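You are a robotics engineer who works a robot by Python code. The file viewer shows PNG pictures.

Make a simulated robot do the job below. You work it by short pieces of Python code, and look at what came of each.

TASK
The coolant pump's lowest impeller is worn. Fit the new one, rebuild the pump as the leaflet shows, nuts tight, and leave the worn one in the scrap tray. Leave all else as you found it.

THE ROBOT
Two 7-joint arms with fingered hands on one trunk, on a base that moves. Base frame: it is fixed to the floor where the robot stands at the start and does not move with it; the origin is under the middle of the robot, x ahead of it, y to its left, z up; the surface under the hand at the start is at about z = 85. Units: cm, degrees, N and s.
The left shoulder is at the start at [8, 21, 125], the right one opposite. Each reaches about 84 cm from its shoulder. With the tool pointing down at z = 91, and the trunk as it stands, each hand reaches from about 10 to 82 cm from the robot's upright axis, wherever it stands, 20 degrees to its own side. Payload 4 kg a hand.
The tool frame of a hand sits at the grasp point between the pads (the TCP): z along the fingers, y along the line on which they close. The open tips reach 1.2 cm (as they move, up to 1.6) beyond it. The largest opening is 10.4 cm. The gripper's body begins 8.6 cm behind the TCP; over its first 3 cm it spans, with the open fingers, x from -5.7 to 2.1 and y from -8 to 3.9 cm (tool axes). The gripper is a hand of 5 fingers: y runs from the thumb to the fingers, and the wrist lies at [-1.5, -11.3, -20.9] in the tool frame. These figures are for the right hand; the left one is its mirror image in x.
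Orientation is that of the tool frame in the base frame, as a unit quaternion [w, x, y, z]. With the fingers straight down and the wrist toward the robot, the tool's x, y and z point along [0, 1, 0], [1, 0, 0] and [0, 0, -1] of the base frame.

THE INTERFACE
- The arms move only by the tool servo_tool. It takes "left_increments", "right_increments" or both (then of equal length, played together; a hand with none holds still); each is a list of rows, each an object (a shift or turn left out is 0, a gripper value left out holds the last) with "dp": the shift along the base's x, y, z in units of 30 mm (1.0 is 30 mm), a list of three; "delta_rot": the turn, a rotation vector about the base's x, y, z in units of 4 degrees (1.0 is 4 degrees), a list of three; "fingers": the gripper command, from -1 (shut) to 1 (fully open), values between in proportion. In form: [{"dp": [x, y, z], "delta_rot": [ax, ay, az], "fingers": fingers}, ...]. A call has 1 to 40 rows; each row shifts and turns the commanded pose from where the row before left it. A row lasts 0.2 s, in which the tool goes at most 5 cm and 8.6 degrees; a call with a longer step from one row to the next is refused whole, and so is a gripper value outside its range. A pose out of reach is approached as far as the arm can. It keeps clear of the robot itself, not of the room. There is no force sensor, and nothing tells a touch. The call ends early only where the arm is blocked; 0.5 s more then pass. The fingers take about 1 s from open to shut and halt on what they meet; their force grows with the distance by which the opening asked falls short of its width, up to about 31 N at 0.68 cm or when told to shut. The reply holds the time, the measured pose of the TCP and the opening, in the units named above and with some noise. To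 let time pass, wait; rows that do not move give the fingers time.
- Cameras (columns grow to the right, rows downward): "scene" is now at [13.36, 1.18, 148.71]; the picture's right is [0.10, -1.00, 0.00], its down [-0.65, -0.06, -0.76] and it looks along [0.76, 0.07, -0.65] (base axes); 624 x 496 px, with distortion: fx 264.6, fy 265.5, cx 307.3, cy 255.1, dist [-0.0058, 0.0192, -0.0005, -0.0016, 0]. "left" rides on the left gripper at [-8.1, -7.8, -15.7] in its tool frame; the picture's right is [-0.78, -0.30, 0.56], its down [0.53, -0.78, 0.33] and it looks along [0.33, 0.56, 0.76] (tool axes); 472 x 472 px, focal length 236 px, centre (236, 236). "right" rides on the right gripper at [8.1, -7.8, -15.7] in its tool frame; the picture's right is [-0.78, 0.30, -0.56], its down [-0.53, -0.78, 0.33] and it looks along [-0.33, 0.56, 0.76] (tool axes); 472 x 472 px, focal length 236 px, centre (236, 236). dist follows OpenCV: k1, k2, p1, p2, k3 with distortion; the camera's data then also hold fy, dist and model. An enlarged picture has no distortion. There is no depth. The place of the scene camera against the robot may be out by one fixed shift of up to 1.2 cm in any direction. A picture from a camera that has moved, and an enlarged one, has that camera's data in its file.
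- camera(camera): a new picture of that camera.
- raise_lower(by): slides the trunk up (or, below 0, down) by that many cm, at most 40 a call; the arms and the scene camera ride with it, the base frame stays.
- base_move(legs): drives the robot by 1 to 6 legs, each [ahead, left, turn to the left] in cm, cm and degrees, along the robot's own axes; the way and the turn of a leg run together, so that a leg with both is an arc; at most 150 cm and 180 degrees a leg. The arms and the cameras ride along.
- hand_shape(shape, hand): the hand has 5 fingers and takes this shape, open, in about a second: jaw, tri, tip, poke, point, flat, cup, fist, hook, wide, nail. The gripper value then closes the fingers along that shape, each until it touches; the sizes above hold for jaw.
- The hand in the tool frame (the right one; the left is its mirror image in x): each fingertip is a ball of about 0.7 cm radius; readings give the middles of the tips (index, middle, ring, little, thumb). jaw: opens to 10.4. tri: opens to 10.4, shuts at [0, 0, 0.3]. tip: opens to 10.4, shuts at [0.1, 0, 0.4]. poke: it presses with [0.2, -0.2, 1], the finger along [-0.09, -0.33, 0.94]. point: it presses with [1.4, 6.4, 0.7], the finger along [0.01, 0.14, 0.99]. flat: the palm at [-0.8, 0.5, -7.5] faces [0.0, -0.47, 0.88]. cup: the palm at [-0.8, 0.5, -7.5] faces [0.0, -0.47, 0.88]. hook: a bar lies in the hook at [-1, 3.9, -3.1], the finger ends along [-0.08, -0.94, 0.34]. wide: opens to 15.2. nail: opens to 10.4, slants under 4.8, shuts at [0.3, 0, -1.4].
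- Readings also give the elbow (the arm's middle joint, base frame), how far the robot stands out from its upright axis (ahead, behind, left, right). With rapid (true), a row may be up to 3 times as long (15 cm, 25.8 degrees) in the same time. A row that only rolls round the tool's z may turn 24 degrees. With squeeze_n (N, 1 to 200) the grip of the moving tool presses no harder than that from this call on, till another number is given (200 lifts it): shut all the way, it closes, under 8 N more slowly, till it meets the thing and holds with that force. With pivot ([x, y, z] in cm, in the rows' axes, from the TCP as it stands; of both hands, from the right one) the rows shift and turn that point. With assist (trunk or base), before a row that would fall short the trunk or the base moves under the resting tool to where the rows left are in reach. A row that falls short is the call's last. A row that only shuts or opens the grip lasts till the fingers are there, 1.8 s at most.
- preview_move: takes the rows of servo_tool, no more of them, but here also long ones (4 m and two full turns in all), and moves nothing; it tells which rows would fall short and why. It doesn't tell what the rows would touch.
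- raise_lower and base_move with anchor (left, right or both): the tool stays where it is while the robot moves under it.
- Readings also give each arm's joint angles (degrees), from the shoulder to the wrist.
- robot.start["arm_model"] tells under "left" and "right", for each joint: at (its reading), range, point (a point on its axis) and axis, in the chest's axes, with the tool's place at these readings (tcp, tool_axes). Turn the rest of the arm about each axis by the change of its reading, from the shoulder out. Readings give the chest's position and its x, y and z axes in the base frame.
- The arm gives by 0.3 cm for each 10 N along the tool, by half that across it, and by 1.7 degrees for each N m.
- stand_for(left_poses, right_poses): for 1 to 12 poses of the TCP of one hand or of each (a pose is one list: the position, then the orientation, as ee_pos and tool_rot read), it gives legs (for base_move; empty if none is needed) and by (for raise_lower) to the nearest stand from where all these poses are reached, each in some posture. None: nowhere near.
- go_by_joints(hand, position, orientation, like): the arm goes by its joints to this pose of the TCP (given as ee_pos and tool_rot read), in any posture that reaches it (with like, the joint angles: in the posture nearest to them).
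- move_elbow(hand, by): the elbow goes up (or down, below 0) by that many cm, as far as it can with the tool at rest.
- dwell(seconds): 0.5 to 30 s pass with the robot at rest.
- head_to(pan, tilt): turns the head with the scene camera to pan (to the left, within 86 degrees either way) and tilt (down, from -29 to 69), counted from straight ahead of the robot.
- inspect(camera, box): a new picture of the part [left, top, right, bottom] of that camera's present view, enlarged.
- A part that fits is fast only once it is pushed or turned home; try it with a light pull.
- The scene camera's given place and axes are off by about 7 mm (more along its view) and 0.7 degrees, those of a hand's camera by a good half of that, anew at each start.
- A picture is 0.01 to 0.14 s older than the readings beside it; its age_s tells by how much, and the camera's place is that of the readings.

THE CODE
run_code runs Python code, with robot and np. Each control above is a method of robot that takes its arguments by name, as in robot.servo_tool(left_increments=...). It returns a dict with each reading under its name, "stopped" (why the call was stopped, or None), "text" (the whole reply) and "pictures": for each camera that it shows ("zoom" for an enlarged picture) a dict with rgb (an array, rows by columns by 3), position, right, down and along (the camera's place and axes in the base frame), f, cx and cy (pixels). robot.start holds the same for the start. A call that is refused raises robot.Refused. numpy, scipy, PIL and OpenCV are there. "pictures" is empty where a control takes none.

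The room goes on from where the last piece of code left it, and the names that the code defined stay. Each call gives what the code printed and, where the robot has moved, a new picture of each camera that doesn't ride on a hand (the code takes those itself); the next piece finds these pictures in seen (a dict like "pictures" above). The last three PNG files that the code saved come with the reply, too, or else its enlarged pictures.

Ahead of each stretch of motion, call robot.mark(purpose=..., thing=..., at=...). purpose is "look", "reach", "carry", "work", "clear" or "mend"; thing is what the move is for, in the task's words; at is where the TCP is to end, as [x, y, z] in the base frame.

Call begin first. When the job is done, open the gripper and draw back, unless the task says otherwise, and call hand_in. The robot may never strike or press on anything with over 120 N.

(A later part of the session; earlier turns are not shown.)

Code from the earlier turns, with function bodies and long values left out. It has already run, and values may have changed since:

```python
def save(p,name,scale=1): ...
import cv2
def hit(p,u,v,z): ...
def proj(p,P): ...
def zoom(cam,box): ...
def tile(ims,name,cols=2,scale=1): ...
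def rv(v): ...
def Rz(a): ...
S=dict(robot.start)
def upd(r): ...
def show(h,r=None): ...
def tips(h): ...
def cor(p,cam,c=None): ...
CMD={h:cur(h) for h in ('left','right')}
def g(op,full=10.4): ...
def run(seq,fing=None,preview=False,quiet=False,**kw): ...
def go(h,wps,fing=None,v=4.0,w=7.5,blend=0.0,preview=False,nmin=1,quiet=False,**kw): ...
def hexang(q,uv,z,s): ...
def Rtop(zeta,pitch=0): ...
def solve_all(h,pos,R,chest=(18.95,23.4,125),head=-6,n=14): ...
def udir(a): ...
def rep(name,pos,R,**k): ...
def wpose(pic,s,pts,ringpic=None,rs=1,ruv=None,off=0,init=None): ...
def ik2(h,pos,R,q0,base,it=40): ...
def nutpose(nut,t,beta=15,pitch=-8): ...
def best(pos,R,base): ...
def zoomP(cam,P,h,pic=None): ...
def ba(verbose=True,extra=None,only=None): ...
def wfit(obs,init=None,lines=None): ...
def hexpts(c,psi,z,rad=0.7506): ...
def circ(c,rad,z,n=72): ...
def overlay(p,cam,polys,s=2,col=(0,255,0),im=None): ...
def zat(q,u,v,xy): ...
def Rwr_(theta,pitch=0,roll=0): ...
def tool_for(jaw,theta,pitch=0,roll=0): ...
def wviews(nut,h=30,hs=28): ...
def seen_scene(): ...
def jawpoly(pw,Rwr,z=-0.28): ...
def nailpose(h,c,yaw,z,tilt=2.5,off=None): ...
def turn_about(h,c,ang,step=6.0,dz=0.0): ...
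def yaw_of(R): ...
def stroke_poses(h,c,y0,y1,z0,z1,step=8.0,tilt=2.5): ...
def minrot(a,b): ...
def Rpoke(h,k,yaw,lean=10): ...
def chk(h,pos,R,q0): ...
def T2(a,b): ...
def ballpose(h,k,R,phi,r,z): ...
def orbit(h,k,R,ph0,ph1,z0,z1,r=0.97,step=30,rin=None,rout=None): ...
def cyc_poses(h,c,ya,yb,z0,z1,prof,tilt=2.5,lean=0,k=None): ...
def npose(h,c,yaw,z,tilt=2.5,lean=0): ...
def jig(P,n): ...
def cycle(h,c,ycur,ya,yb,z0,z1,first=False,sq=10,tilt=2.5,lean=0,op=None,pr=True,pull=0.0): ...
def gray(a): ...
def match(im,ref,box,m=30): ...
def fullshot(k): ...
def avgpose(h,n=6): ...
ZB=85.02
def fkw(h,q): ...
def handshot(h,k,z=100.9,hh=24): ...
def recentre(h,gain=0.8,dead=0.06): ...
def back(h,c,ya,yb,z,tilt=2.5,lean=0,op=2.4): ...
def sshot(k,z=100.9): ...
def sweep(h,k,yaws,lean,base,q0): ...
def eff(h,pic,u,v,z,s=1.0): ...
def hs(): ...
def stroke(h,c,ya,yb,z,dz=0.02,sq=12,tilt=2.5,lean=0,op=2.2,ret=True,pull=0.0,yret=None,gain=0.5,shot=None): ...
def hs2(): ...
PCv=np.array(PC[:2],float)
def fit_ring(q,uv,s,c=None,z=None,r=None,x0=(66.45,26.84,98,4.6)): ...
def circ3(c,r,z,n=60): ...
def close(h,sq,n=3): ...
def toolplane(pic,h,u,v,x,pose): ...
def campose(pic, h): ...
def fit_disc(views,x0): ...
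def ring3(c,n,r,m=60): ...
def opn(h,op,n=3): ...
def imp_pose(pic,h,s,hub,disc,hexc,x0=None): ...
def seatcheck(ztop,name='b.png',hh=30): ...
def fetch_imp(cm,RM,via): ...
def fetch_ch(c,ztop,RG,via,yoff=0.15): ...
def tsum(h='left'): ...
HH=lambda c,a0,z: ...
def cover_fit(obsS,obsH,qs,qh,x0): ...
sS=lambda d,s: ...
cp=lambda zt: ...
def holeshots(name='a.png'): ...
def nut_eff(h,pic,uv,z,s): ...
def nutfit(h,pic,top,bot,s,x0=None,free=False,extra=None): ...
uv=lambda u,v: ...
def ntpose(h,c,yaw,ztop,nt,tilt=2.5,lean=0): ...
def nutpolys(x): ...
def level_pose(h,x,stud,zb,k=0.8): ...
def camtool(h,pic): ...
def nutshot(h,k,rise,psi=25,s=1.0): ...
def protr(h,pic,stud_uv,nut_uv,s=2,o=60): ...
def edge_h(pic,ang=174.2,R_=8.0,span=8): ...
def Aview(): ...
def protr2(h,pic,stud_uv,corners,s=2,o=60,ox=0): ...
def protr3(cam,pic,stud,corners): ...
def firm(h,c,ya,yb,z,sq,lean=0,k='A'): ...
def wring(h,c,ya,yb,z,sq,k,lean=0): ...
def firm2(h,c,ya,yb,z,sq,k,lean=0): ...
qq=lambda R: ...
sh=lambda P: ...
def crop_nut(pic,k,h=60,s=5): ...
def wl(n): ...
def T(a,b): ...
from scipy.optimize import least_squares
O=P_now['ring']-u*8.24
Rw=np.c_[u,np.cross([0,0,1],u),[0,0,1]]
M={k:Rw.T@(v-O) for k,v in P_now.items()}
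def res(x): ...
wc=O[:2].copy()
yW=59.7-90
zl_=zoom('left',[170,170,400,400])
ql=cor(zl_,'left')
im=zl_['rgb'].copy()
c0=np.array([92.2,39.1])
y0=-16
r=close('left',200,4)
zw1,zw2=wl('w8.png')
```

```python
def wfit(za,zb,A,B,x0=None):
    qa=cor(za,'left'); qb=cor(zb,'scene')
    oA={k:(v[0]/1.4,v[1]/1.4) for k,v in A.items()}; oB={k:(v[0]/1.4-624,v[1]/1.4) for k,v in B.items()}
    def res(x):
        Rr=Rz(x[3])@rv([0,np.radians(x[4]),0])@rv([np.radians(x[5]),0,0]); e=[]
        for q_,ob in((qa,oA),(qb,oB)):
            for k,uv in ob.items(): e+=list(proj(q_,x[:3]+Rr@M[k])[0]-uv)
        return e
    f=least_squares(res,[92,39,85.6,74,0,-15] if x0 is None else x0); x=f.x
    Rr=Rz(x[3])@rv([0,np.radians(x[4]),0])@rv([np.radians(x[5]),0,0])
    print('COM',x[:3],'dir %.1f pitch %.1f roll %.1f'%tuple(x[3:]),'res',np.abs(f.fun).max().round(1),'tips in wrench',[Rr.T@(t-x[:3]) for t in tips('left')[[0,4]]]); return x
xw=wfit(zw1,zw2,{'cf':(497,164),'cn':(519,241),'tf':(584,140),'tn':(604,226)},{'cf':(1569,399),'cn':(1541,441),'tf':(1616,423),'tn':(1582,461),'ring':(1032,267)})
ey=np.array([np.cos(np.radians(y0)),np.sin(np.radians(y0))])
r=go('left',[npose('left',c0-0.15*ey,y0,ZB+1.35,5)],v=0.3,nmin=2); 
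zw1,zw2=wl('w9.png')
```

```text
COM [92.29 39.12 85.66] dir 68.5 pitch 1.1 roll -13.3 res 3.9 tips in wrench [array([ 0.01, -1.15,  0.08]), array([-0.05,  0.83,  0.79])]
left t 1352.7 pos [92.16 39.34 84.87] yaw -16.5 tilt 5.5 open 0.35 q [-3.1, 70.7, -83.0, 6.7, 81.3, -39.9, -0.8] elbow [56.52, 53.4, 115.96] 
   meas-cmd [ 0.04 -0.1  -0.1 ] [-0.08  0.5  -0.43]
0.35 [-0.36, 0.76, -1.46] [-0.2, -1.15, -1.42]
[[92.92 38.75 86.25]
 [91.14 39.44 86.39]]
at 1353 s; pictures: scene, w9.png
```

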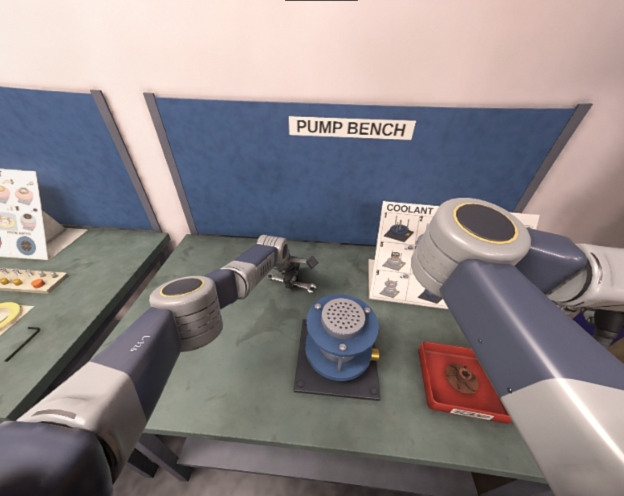

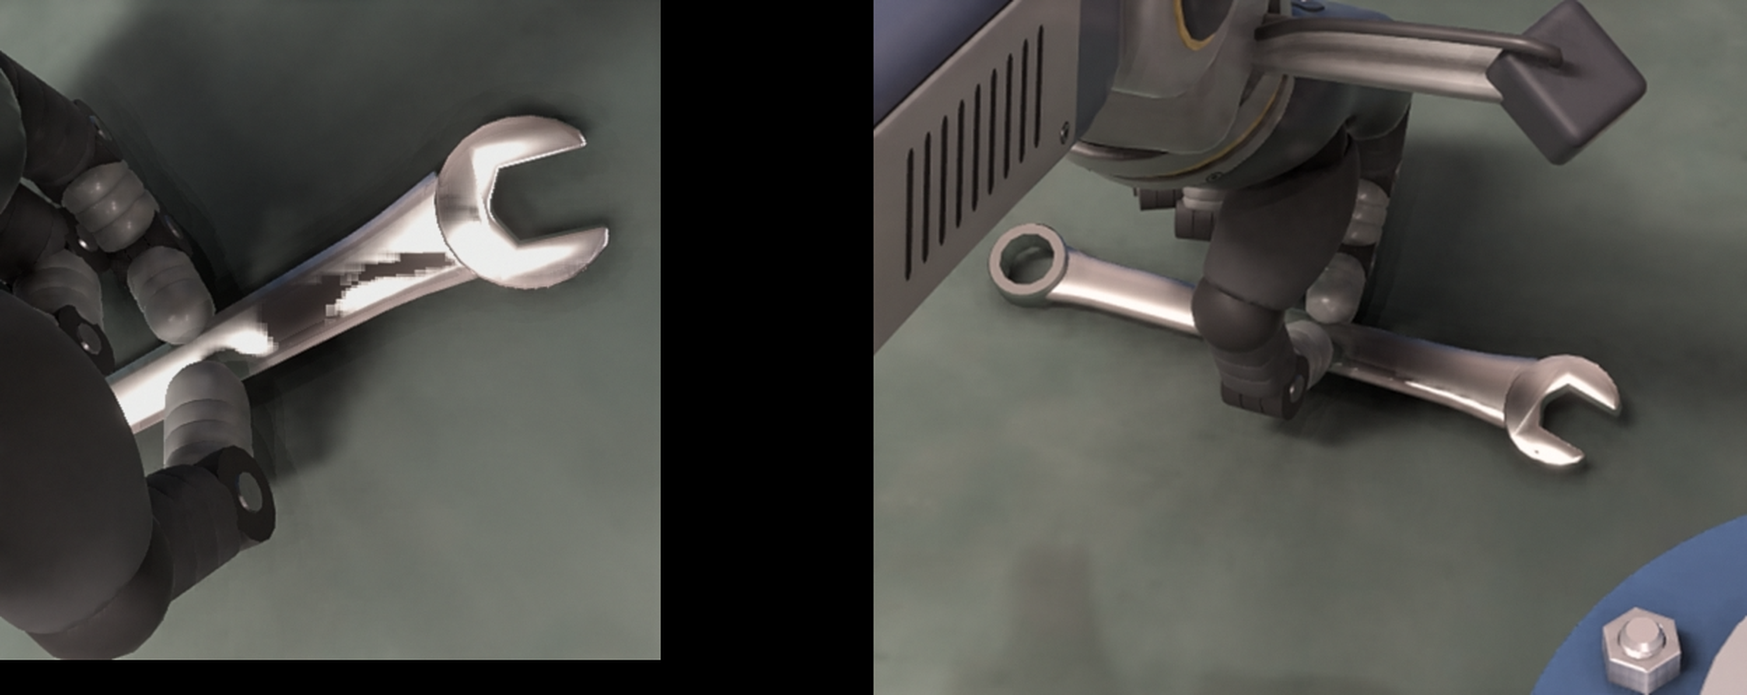

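```python
xw=wfit(zw1,zw2,{'cf':(499,166),'cn':(521,245),'tf':(585,142),'tn':(606,228)},{'cf':(1569,385),'cn':(1541,430),'tf':(1615,410),'tn':(1581,451),'ring':(1028,259)},xw)
za=zoom('left',[205,240,285,320]); zb=zoomP('scene',tips('left')[0]-[0.8,0,0],14); tile([za,zb],'w10.png',2,1.4)
```

```text
COM [91.89 39.1  86.02] dir 68.8 pitch 1.4 roll -16.6 res 6.1 tips in wrench [array([ 0.04, -1.11, -0.09]), array([0.04, 0.68, 0.6 ])]
at 1355 s; pictures: w10.png
```

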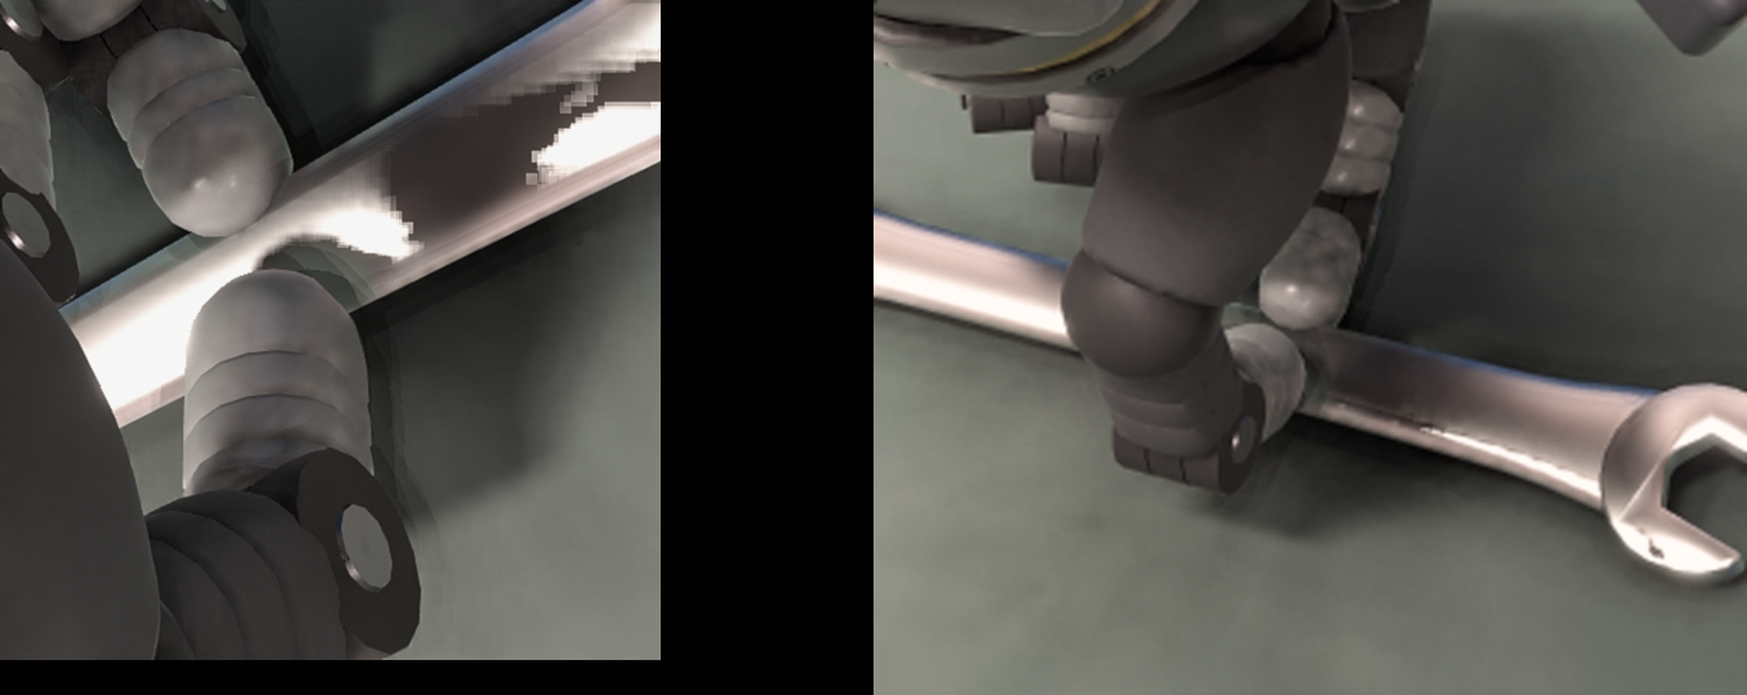

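```python
r=go('left',[npose('left',c0-0.4*ey,y0,ZB+1.65,5)],v=0.3,nmin=2); 
zw1,zw2=wl('w11.png')
```

```text
left t 1358.3 pos [91.93 39.38 85.04] yaw -16.5 tilt 5.5 open 0.16 q [-0.1, 71.2, -90.3, 12.3, 84.3, -39.9, 3.6] elbow [56.87, 55.01, 116.5] 
   meas-cmd [ 0.05 -0.12 -0.23] [-0.08  0.5  -0.43]
0.16 [-0.45, 0.75, -1.45] [-0.28, -1.13, -1.31]
[[92.65 38.7  86.41]
 [90.89 39.4  86.45]]
at 1359 s; pictures: scene, w11.png
```

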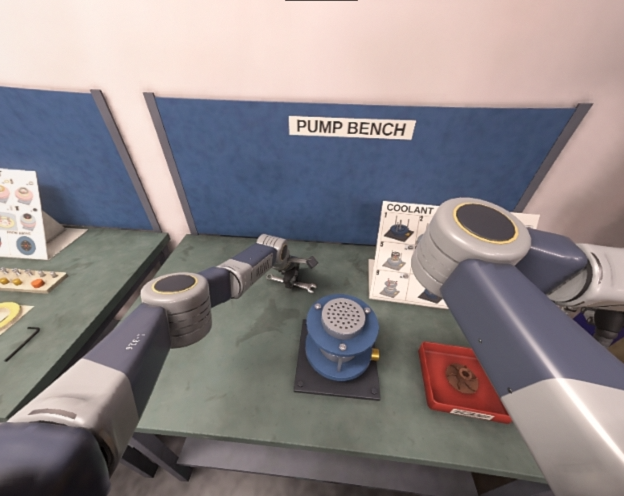

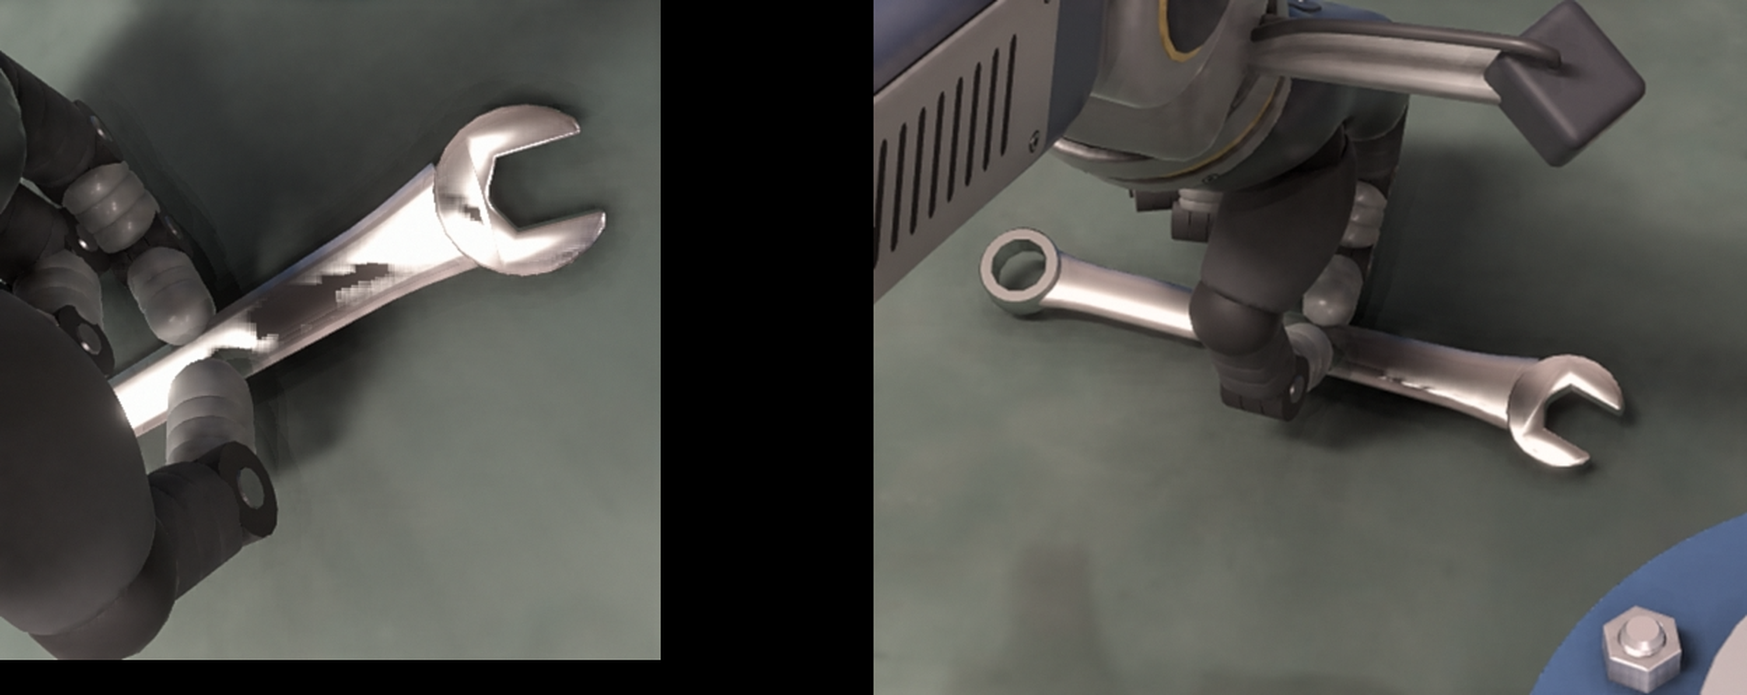

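```python
za=zoom('left',[285,195,355,265]); zb=zoomP('scene',[89.1,32.3,86.0],9); zc=zoomP('scene',[94.6,47,86.0],9)
tile([za,zb,zc],'w12.png',3,1.1)
print(za['rgb'].shape,zb['rgb'].shape)
```

```text
(472, 472, 3) (497, 624, 3)
at 1361 s; pictures: none, as the robot has not moved
```

View w12.png

```text
The path w12.png is not an absolute path, it should start with `/`. Maybe you meant /w12.png?
```

```python
import os; print(os.getcwd()); tile([za,zb],'w13.png',2,1.4); save(zc,'w14.png',1.4)
```

```text
/workdir/runs/start0
at 1361 s; pictures: w13.png, w14.png
```

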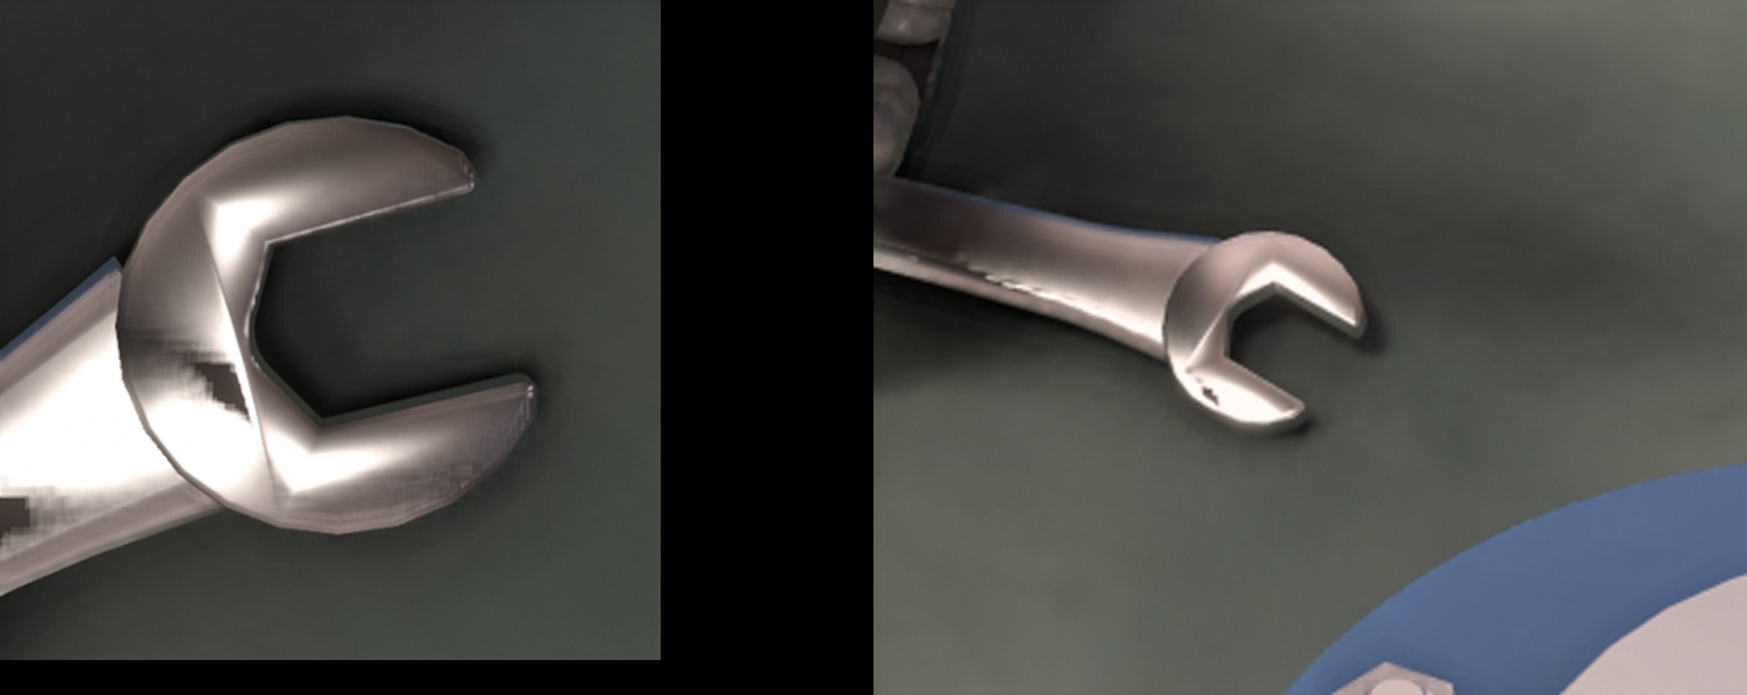

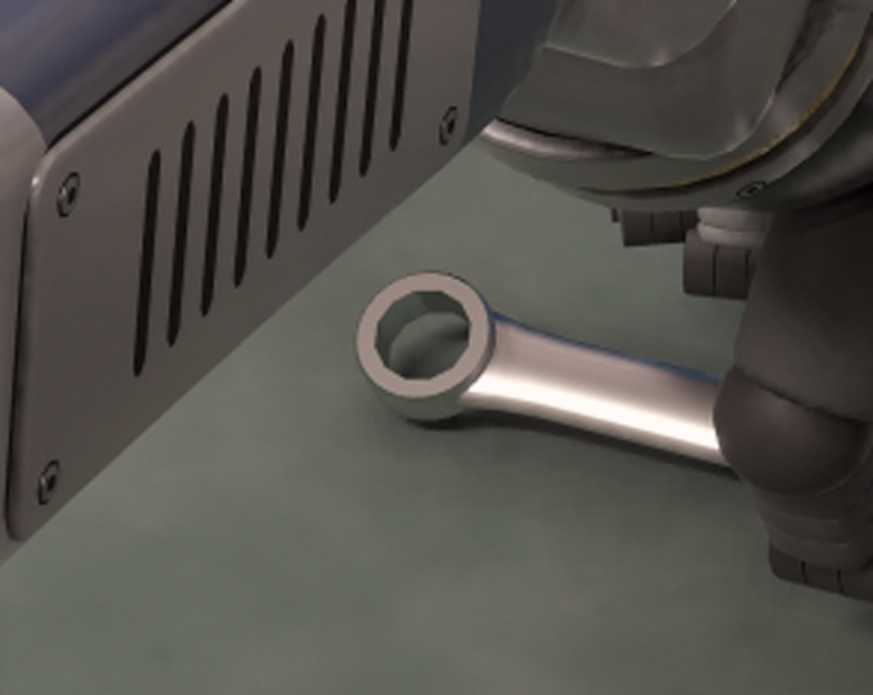

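```python
mid=tips('left')[[0,4]].mean(0); yw_=np.radians(-19); e3=np.array([np.cos(yw_),np.sin(yw_),0]); ax=np.array([-e3[1],e3[0],0])
piv=mid-1.0*e3; piv[2]=ZB
p0,R0c=CMD['left']
def leanpose(a,dz=0,dy=0):
    Q=rv(-np.radians(a)*ax); return piv+Q@(p0-piv)+[0,0,dz]+dy*e3, Q@R0c
print(leanpose(15), piv)
robot.mark(purpose='mend',thing='wrench',at=list(leanpose(15)[0]))
r=go('left',[leanpose(5),leanpose(10),leanpose(15)],v=0.4,w=3)
zw1,zw2=wl('w15.png')
```

```text
(array([91.79, 39.54, 85.5 ]), array([[ 0.28,  0.95,  0.16],
       [ 0.96, -0.27, -0.06],
       [-0.01,  0.17, -0.98]])) [90.83 39.38 85.02]
left t 1363.0 pos [91.78 39.55 85.39] yaw -15.8 tilt 9.7 open 0.05 q [15.0, 69.6, -102.8, 39.5, 55.2, -23.9, 41.4] elbow [55.67, 62.24, 116.15] 
   meas-cmd [-0.01  0.01 -0.11] [-0.07  0.37  0.1 ]
0.05 [-0.45, 0.75, -1.45] [-0.28, -1.13, -1.31]
[[92.14 39.01 86.95]
 [90.43 39.67 86.5 ]]
at 1363 s; pictures: scene, w15.png
```

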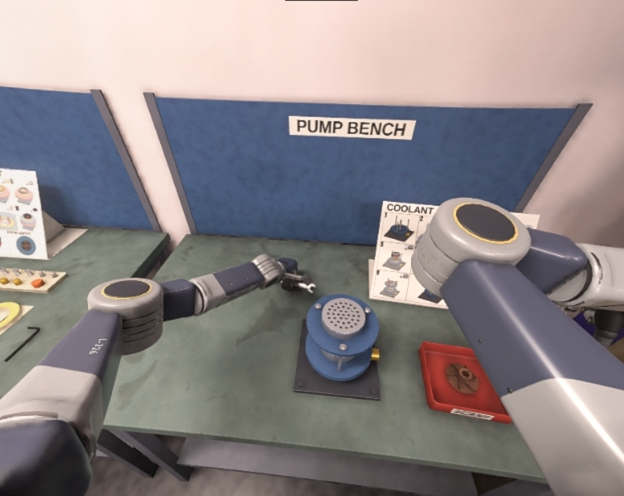

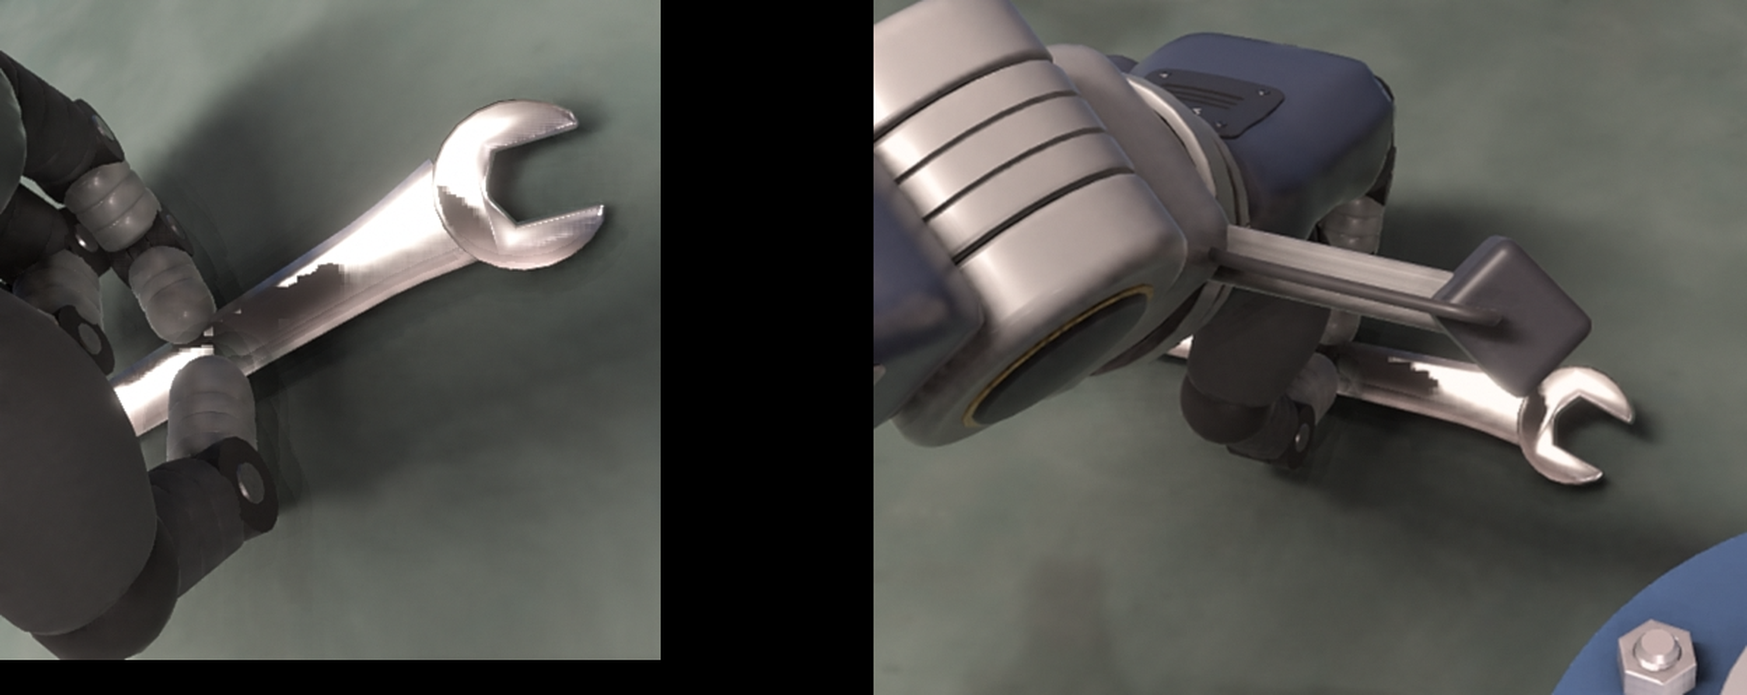

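```python
pp,RR=leanpose(32); cam=pp+RR@np.array([-8.1,-7.8,-15.7]); print('cam',cam,np.linalg.norm(cam[:2]-PCv[:2]))
robot.mark(purpose='mend',thing='wrench',at=list(pp))
r=go('left',[leanpose(21),leanpose(27),leanpose(32)],v=0.4,w=3.5)
zw1,zw2=wl('w16.png')
```

```text
cam [75.91 36.09 96.41] 13.235720788200046
left t 1366.0 pos [91.79 39.57 85.62] yaw -15.6 tilt 26.8 open 0.0 q [22.9, 53.0, -82.7, 48.4, -5.8, -17.5, 71.2] elbow [50.54, 64.79, 108.08] 
   meas-cmd [ 0.17 -0.02 -0.11] [-0.05  0.22 -0.  ]
0.0 [-0.45, 0.75, -1.45] [-0.43, -1.03, -1.37]
[[91.69 39.18 87.27]
 [90.2  39.61 86.39]]
at 1367 s; pictures: scene, w16.png
```

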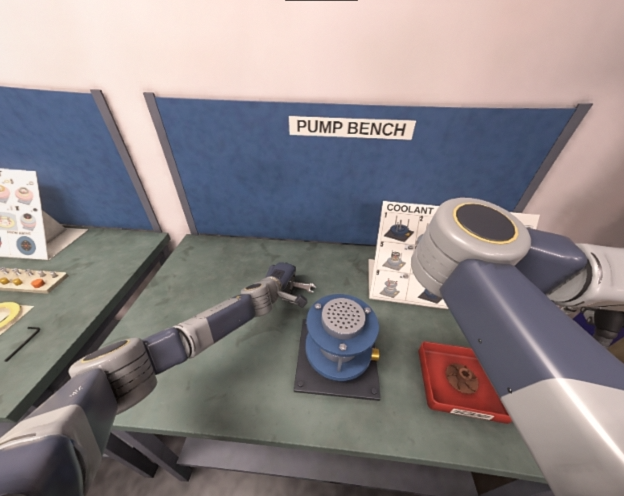

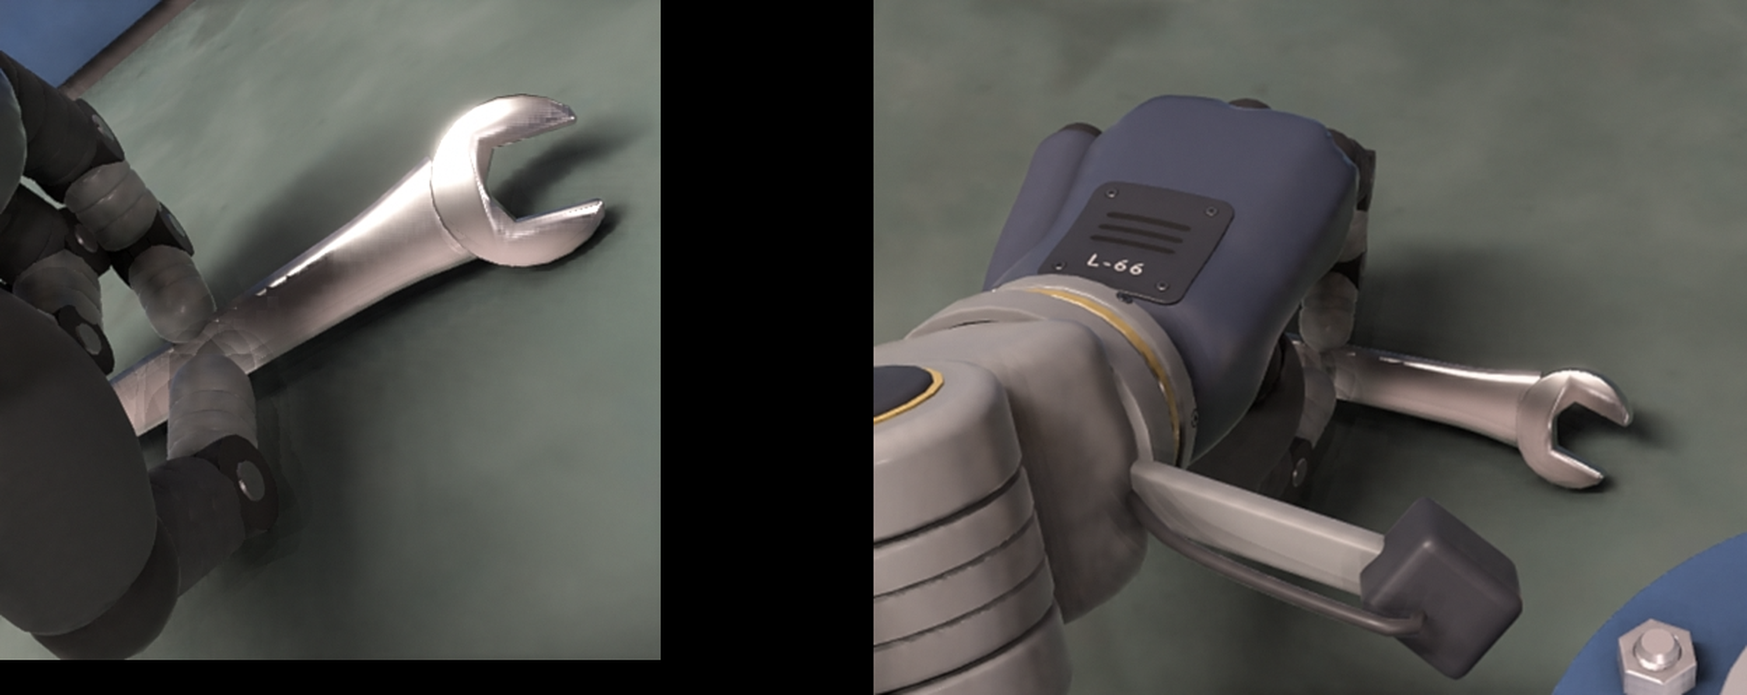

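```python
def midmove(fwd,dz,da):
    p,R=CMD['left']; m=p+R@np.array([-0.4,-0.15,-1.4]); Q=rv(np.radians(da)*ax)
    return m-fwd*e3+[0,0,dz]+Q@(p-m), Q@R
a1=midmove(0.2,-0.12,1); a2=midmove(0.8,-0.17,6)
robot.mark(purpose='mend',thing='wrench',at=list(a2[0]))
r=go('left',[a1,a2],v=0.25,w=2.5)
zw1,zw2=wl('w17.png')
```

```text
left t 1368.0 pos [90.73 39.93 85.23] yaw -15.8 tilt 20.8 open 0.0 q [23.2, 60.1, -94.3, 49.7, 12.5, -20.8, 67.2] elbow [52.35, 65.4, 111.18] 
   meas-cmd [-0.01  0.03 -0.26] [-0.16  0.3  -0.11]
0.0 [-0.41, 0.98, -1.41] [-0.43, -1.03, -1.37]
[[91.03 39.46 86.91]
 [89.23 39.95 86.16]]
at 1368 s; pictures: scene, w17.png
```

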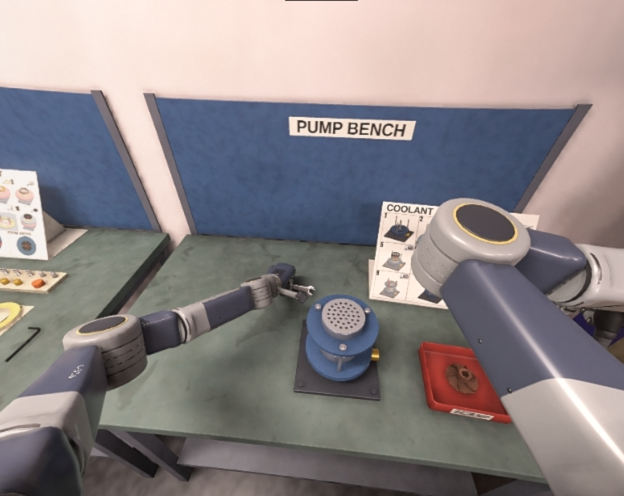

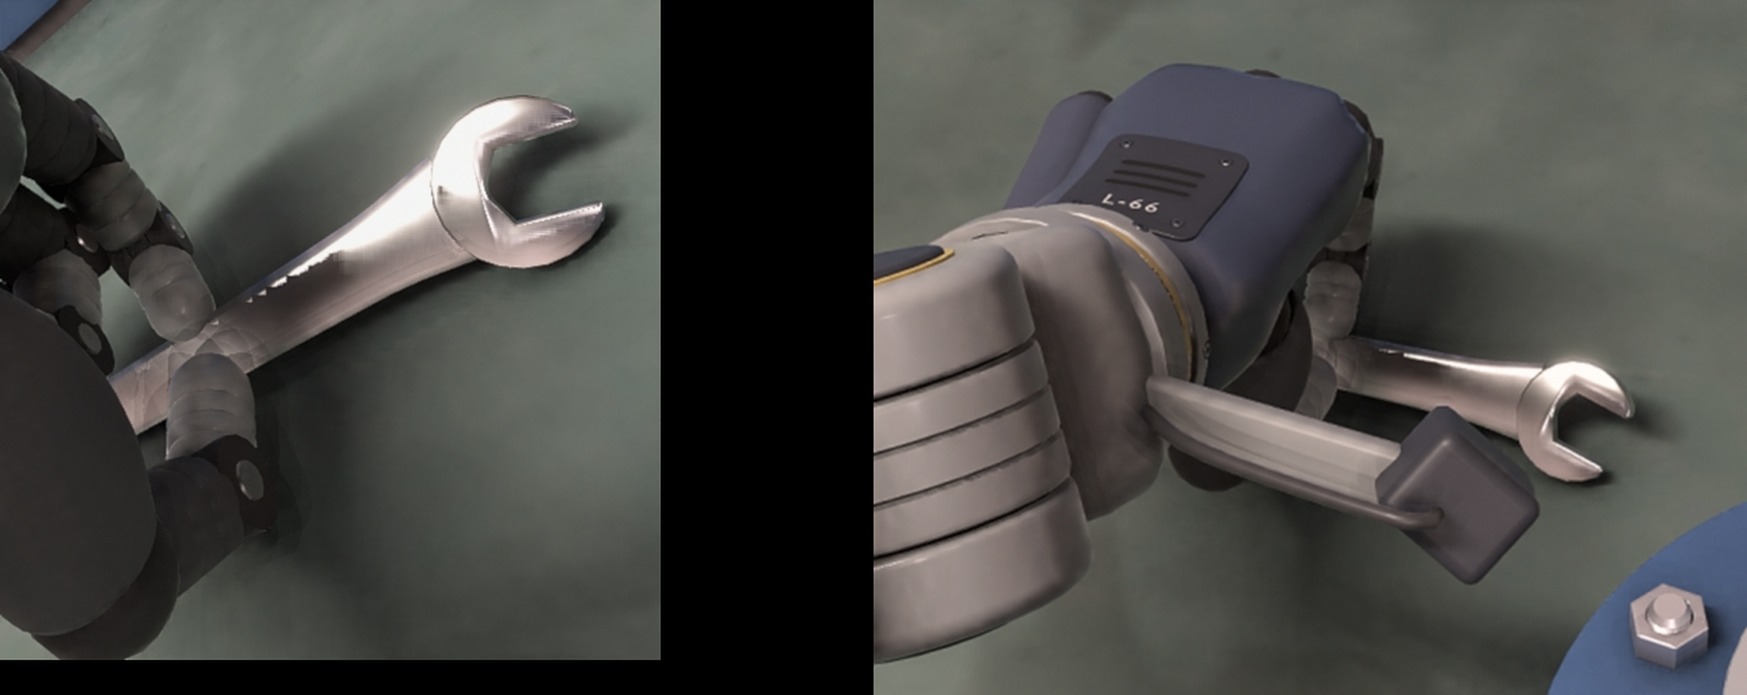

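```python
a1=midmove(0.15,0,0)
r=run({'left':[a1,a1,a1,a1]},{'left':[None,g(1.1)]},squeeze_n=5)
zw1,zw2=wl('w18.png')
```

```text
left t 1372.2 pos [90.67 39.93 85.32] yaw -15.8 tilt 20.8 open 1.25 q [23.6, 59.8, -94.2, 50.3, 11.9, -21.0, 67.3] elbow [52.41, 65.54, 111.44] 
   meas-cmd [ 0.07 -0.02 -0.17] [-0.1   0.21 -0.09]
1.25 [-0.37, 1.34, -1.38] [-0.28, -1.54, -1.46]
[[91.31 39.4  87.09]
 [88.72 40.23 86.15]]
at 1373 s; pictures: scene, w18.png
```

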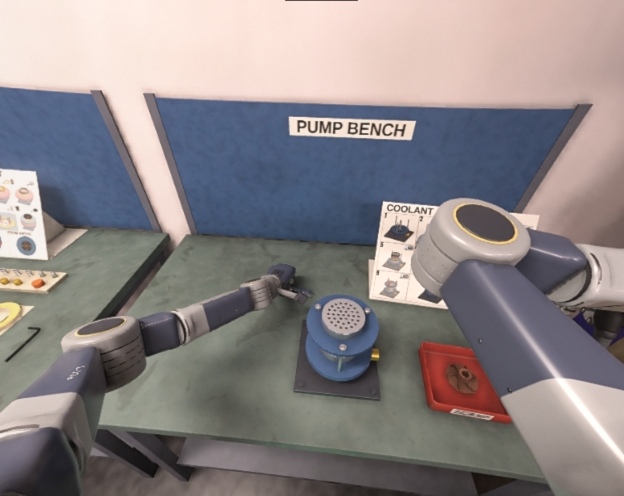

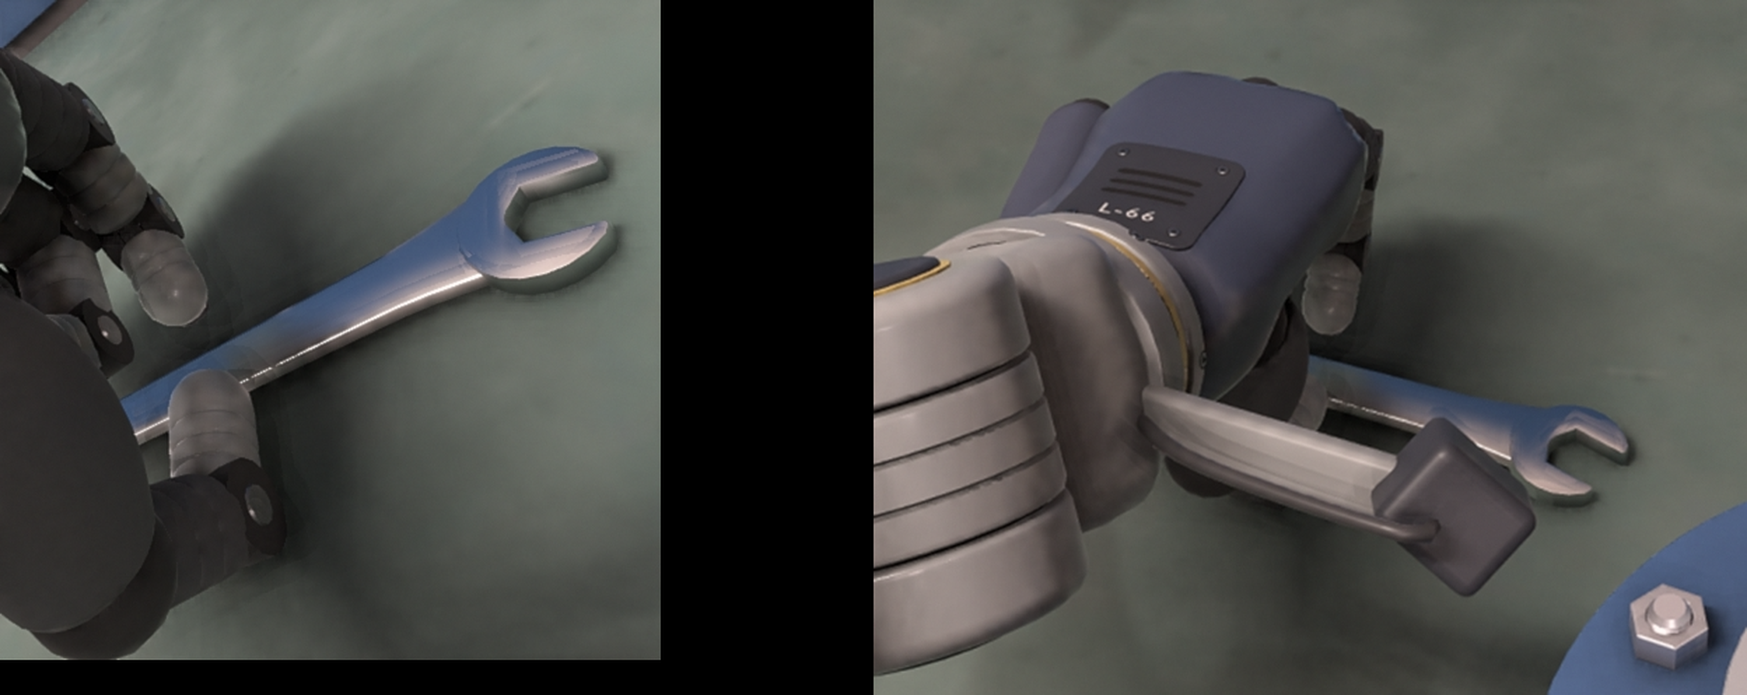

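```python
qa=cor(zw1,'left'); qb=cor(zw2,'scene')
A={'cf':(521,189),'cn':(525,241),'tf':(603,163),'tn':(606,223)}; B={'cf':(1576,430),'cn':(1549,466),'tf':(1626,452),'tn':(1591,490)}
for k in A: print(k,hit(qa,A[k][0]/1.4,A[k][1]/1.4,ZB+.56),hit(qb,B[k][0]/1.4-624,B[k][1]/1.4,ZB+.56))
ed=[hit(qa,u_/1.4,v_/1.4,ZB+.5) for u_,v_ in [(125,402),(250,325),(133,436),(270,371)]]; print(ed)
J=np.mean([hit(qa,A[k][0]/1.4,A[k][1]/1.4,ZB+.56) for k in('cf','cn')],0); Cc=(ed[0]+ed[2])/2
d=(Cc-J)[:2]; d/=np.linalg.norm(d); dirw=np.degrees(np.arctan2(d[1],d[0])); wc=J[:2]+6.56*d; print(dirw,wc)
go('left',[npose('left',wc+[-0.1,0],dirw-90,ZB+2.2,-8),npose('left',wc,dirw-90,ZB+1.6,5),npose('left',wc,dirw-90,ZB+0.88,5)],preview=True,v=1,w=6)
```

```text
cf [88.52 33.19 85.58] [88.57 33.25 85.58]
cn [87.49 33.91 85.58] [87.37 33.94 85.58]
tf [87.66 32.   85.58] [87.84 32.01 85.58]
tn [86.61 32.86 85.58] [86.59 32.91 85.58]
[array([91.81, 42.11, 85.52]), array([90.9 , 38.8 , 85.52]), array([90.75, 42.22, 85.52]), array([89.42, 38.97, 85.52])]
69.18281593318089 [90.34 39.68]
7 rows: every row is in reach
left fingertips at the last pose, as now bent (base frame): [[91.7, 39.2, 85.6], [90.8, 40.8, 89.0], [91.2, 42.4, 90.0], [91.5, 43.4, 90.6], [89.2, 40.2, 85.9]]
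at 1375 s; pictures: scene
```

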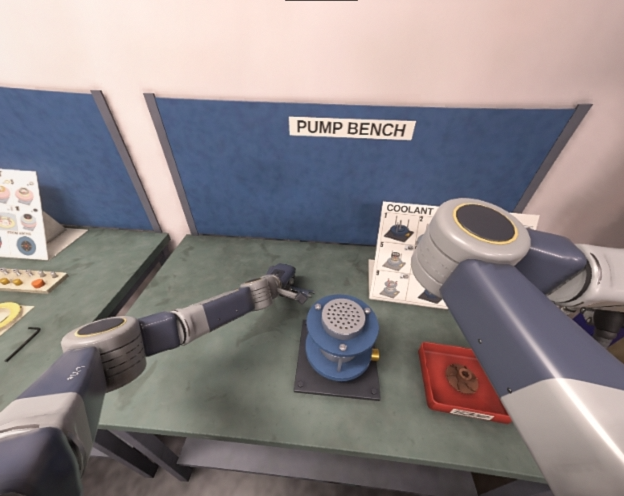

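```python
yW=dirw-90; e3=np.array([np.cos(np.radians(yW)),np.sin(np.radians(yW)),0]); ax=np.array([-e3[1],e3[0],0])
c1=wc-0.1*e3[:2]
robot.mark(purpose='mend',thing='wrench',at=list(npose('left',c1,yW,ZB+0.86,5)[0]))
r=go('left',[npose('left',c1,yW,ZB+2.1,-8),npose('left',c1,yW,ZB+1.8,5),npose('left',c1,yW,ZB+0.86,5)],fing=[None,g(2.3)],v=0.6,w=6)
print(tips('left')[[0,4]])
r=close('left',8,2); print(S['left_opening'])
r=close('left',200,3); show('left',r)
zw1,zw2=wl('w19.png')
```

```text
left t 1376.8 pos [90.44 40.   84.4 ] yaw -20.9 tilt 4.8 open 2.36 q [5.4, 71.7, -100.4, 21.3, 91.0, -37.0, 3.3] elbow [56.69, 57.73, 117.09] 
   meas-cmd [ 0.11 -0.   -0.08] [ 0.03 -0.23 -0.06]
[[92.05 39.06 85.64]
 [88.66 40.51 86.08]]
0.92
left t 1379.8 pos [90.57 39.85 84.55] yaw -21.0 tilt 5.1 open 0.87 q [5.3, 71.7, -100.4, 21.3, 91.0, -37.2, 3.2] elbow [57.02, 57.44, 117.46] 
0.87 [-0.39, 0.76, -1.41] [-0.32, -1.6, -1.48]
[[91.26 39.17 85.89]
 [89.09 40.08 86.17]]
at 1380 s; pictures: scene, w19.png
```

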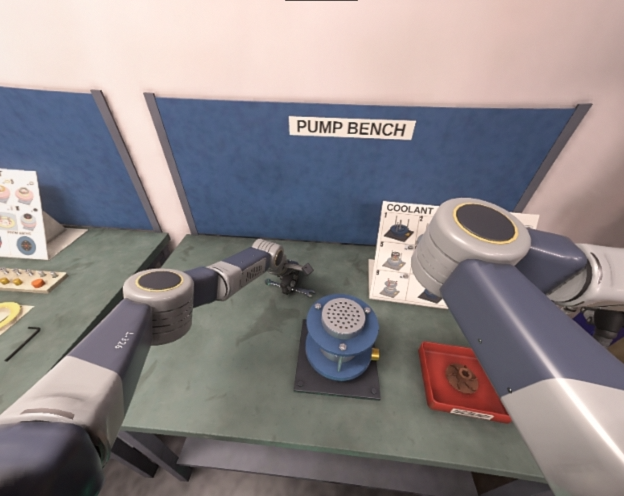

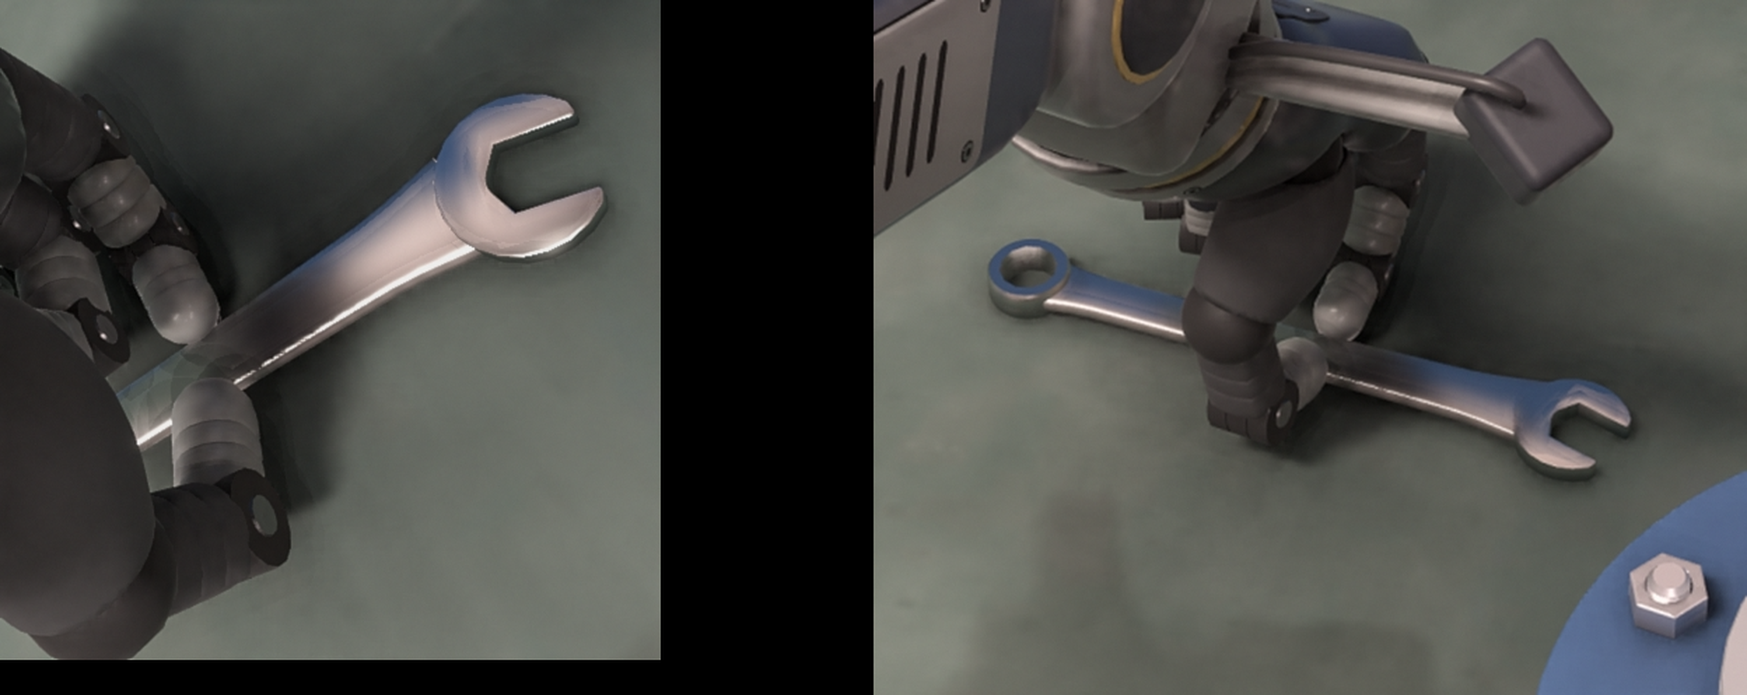

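```python
r=go('left',[npose('left',c1,yW,ZB+1.35,6)],v=0.3,nmin=2); 
r=upd(robot.servo_tool(left_increments=[{}]*3))
zw1,zw2=wl('w20.png')
```

```text
left t 1383.8 pos [90.28 40.19 84.73] yaw -20.8 tilt 6.2 open 0.82 q [5.5, 72.3, -100.3, 21.6, 90.9, -38.9, 3.3] elbow [57.2, 57.63, 117.7] 
   meas-cmd [-0.03  0.18 -0.24] [0.16 0.15 0.01]
0.82 [-0.39, 0.76, -1.41] [-0.33, -1.64, -1.36]
[[90.99 39.48 86.06]
 [88.78 40.39 86.27]]
at 1385 s; pictures: scene, w20.png
```

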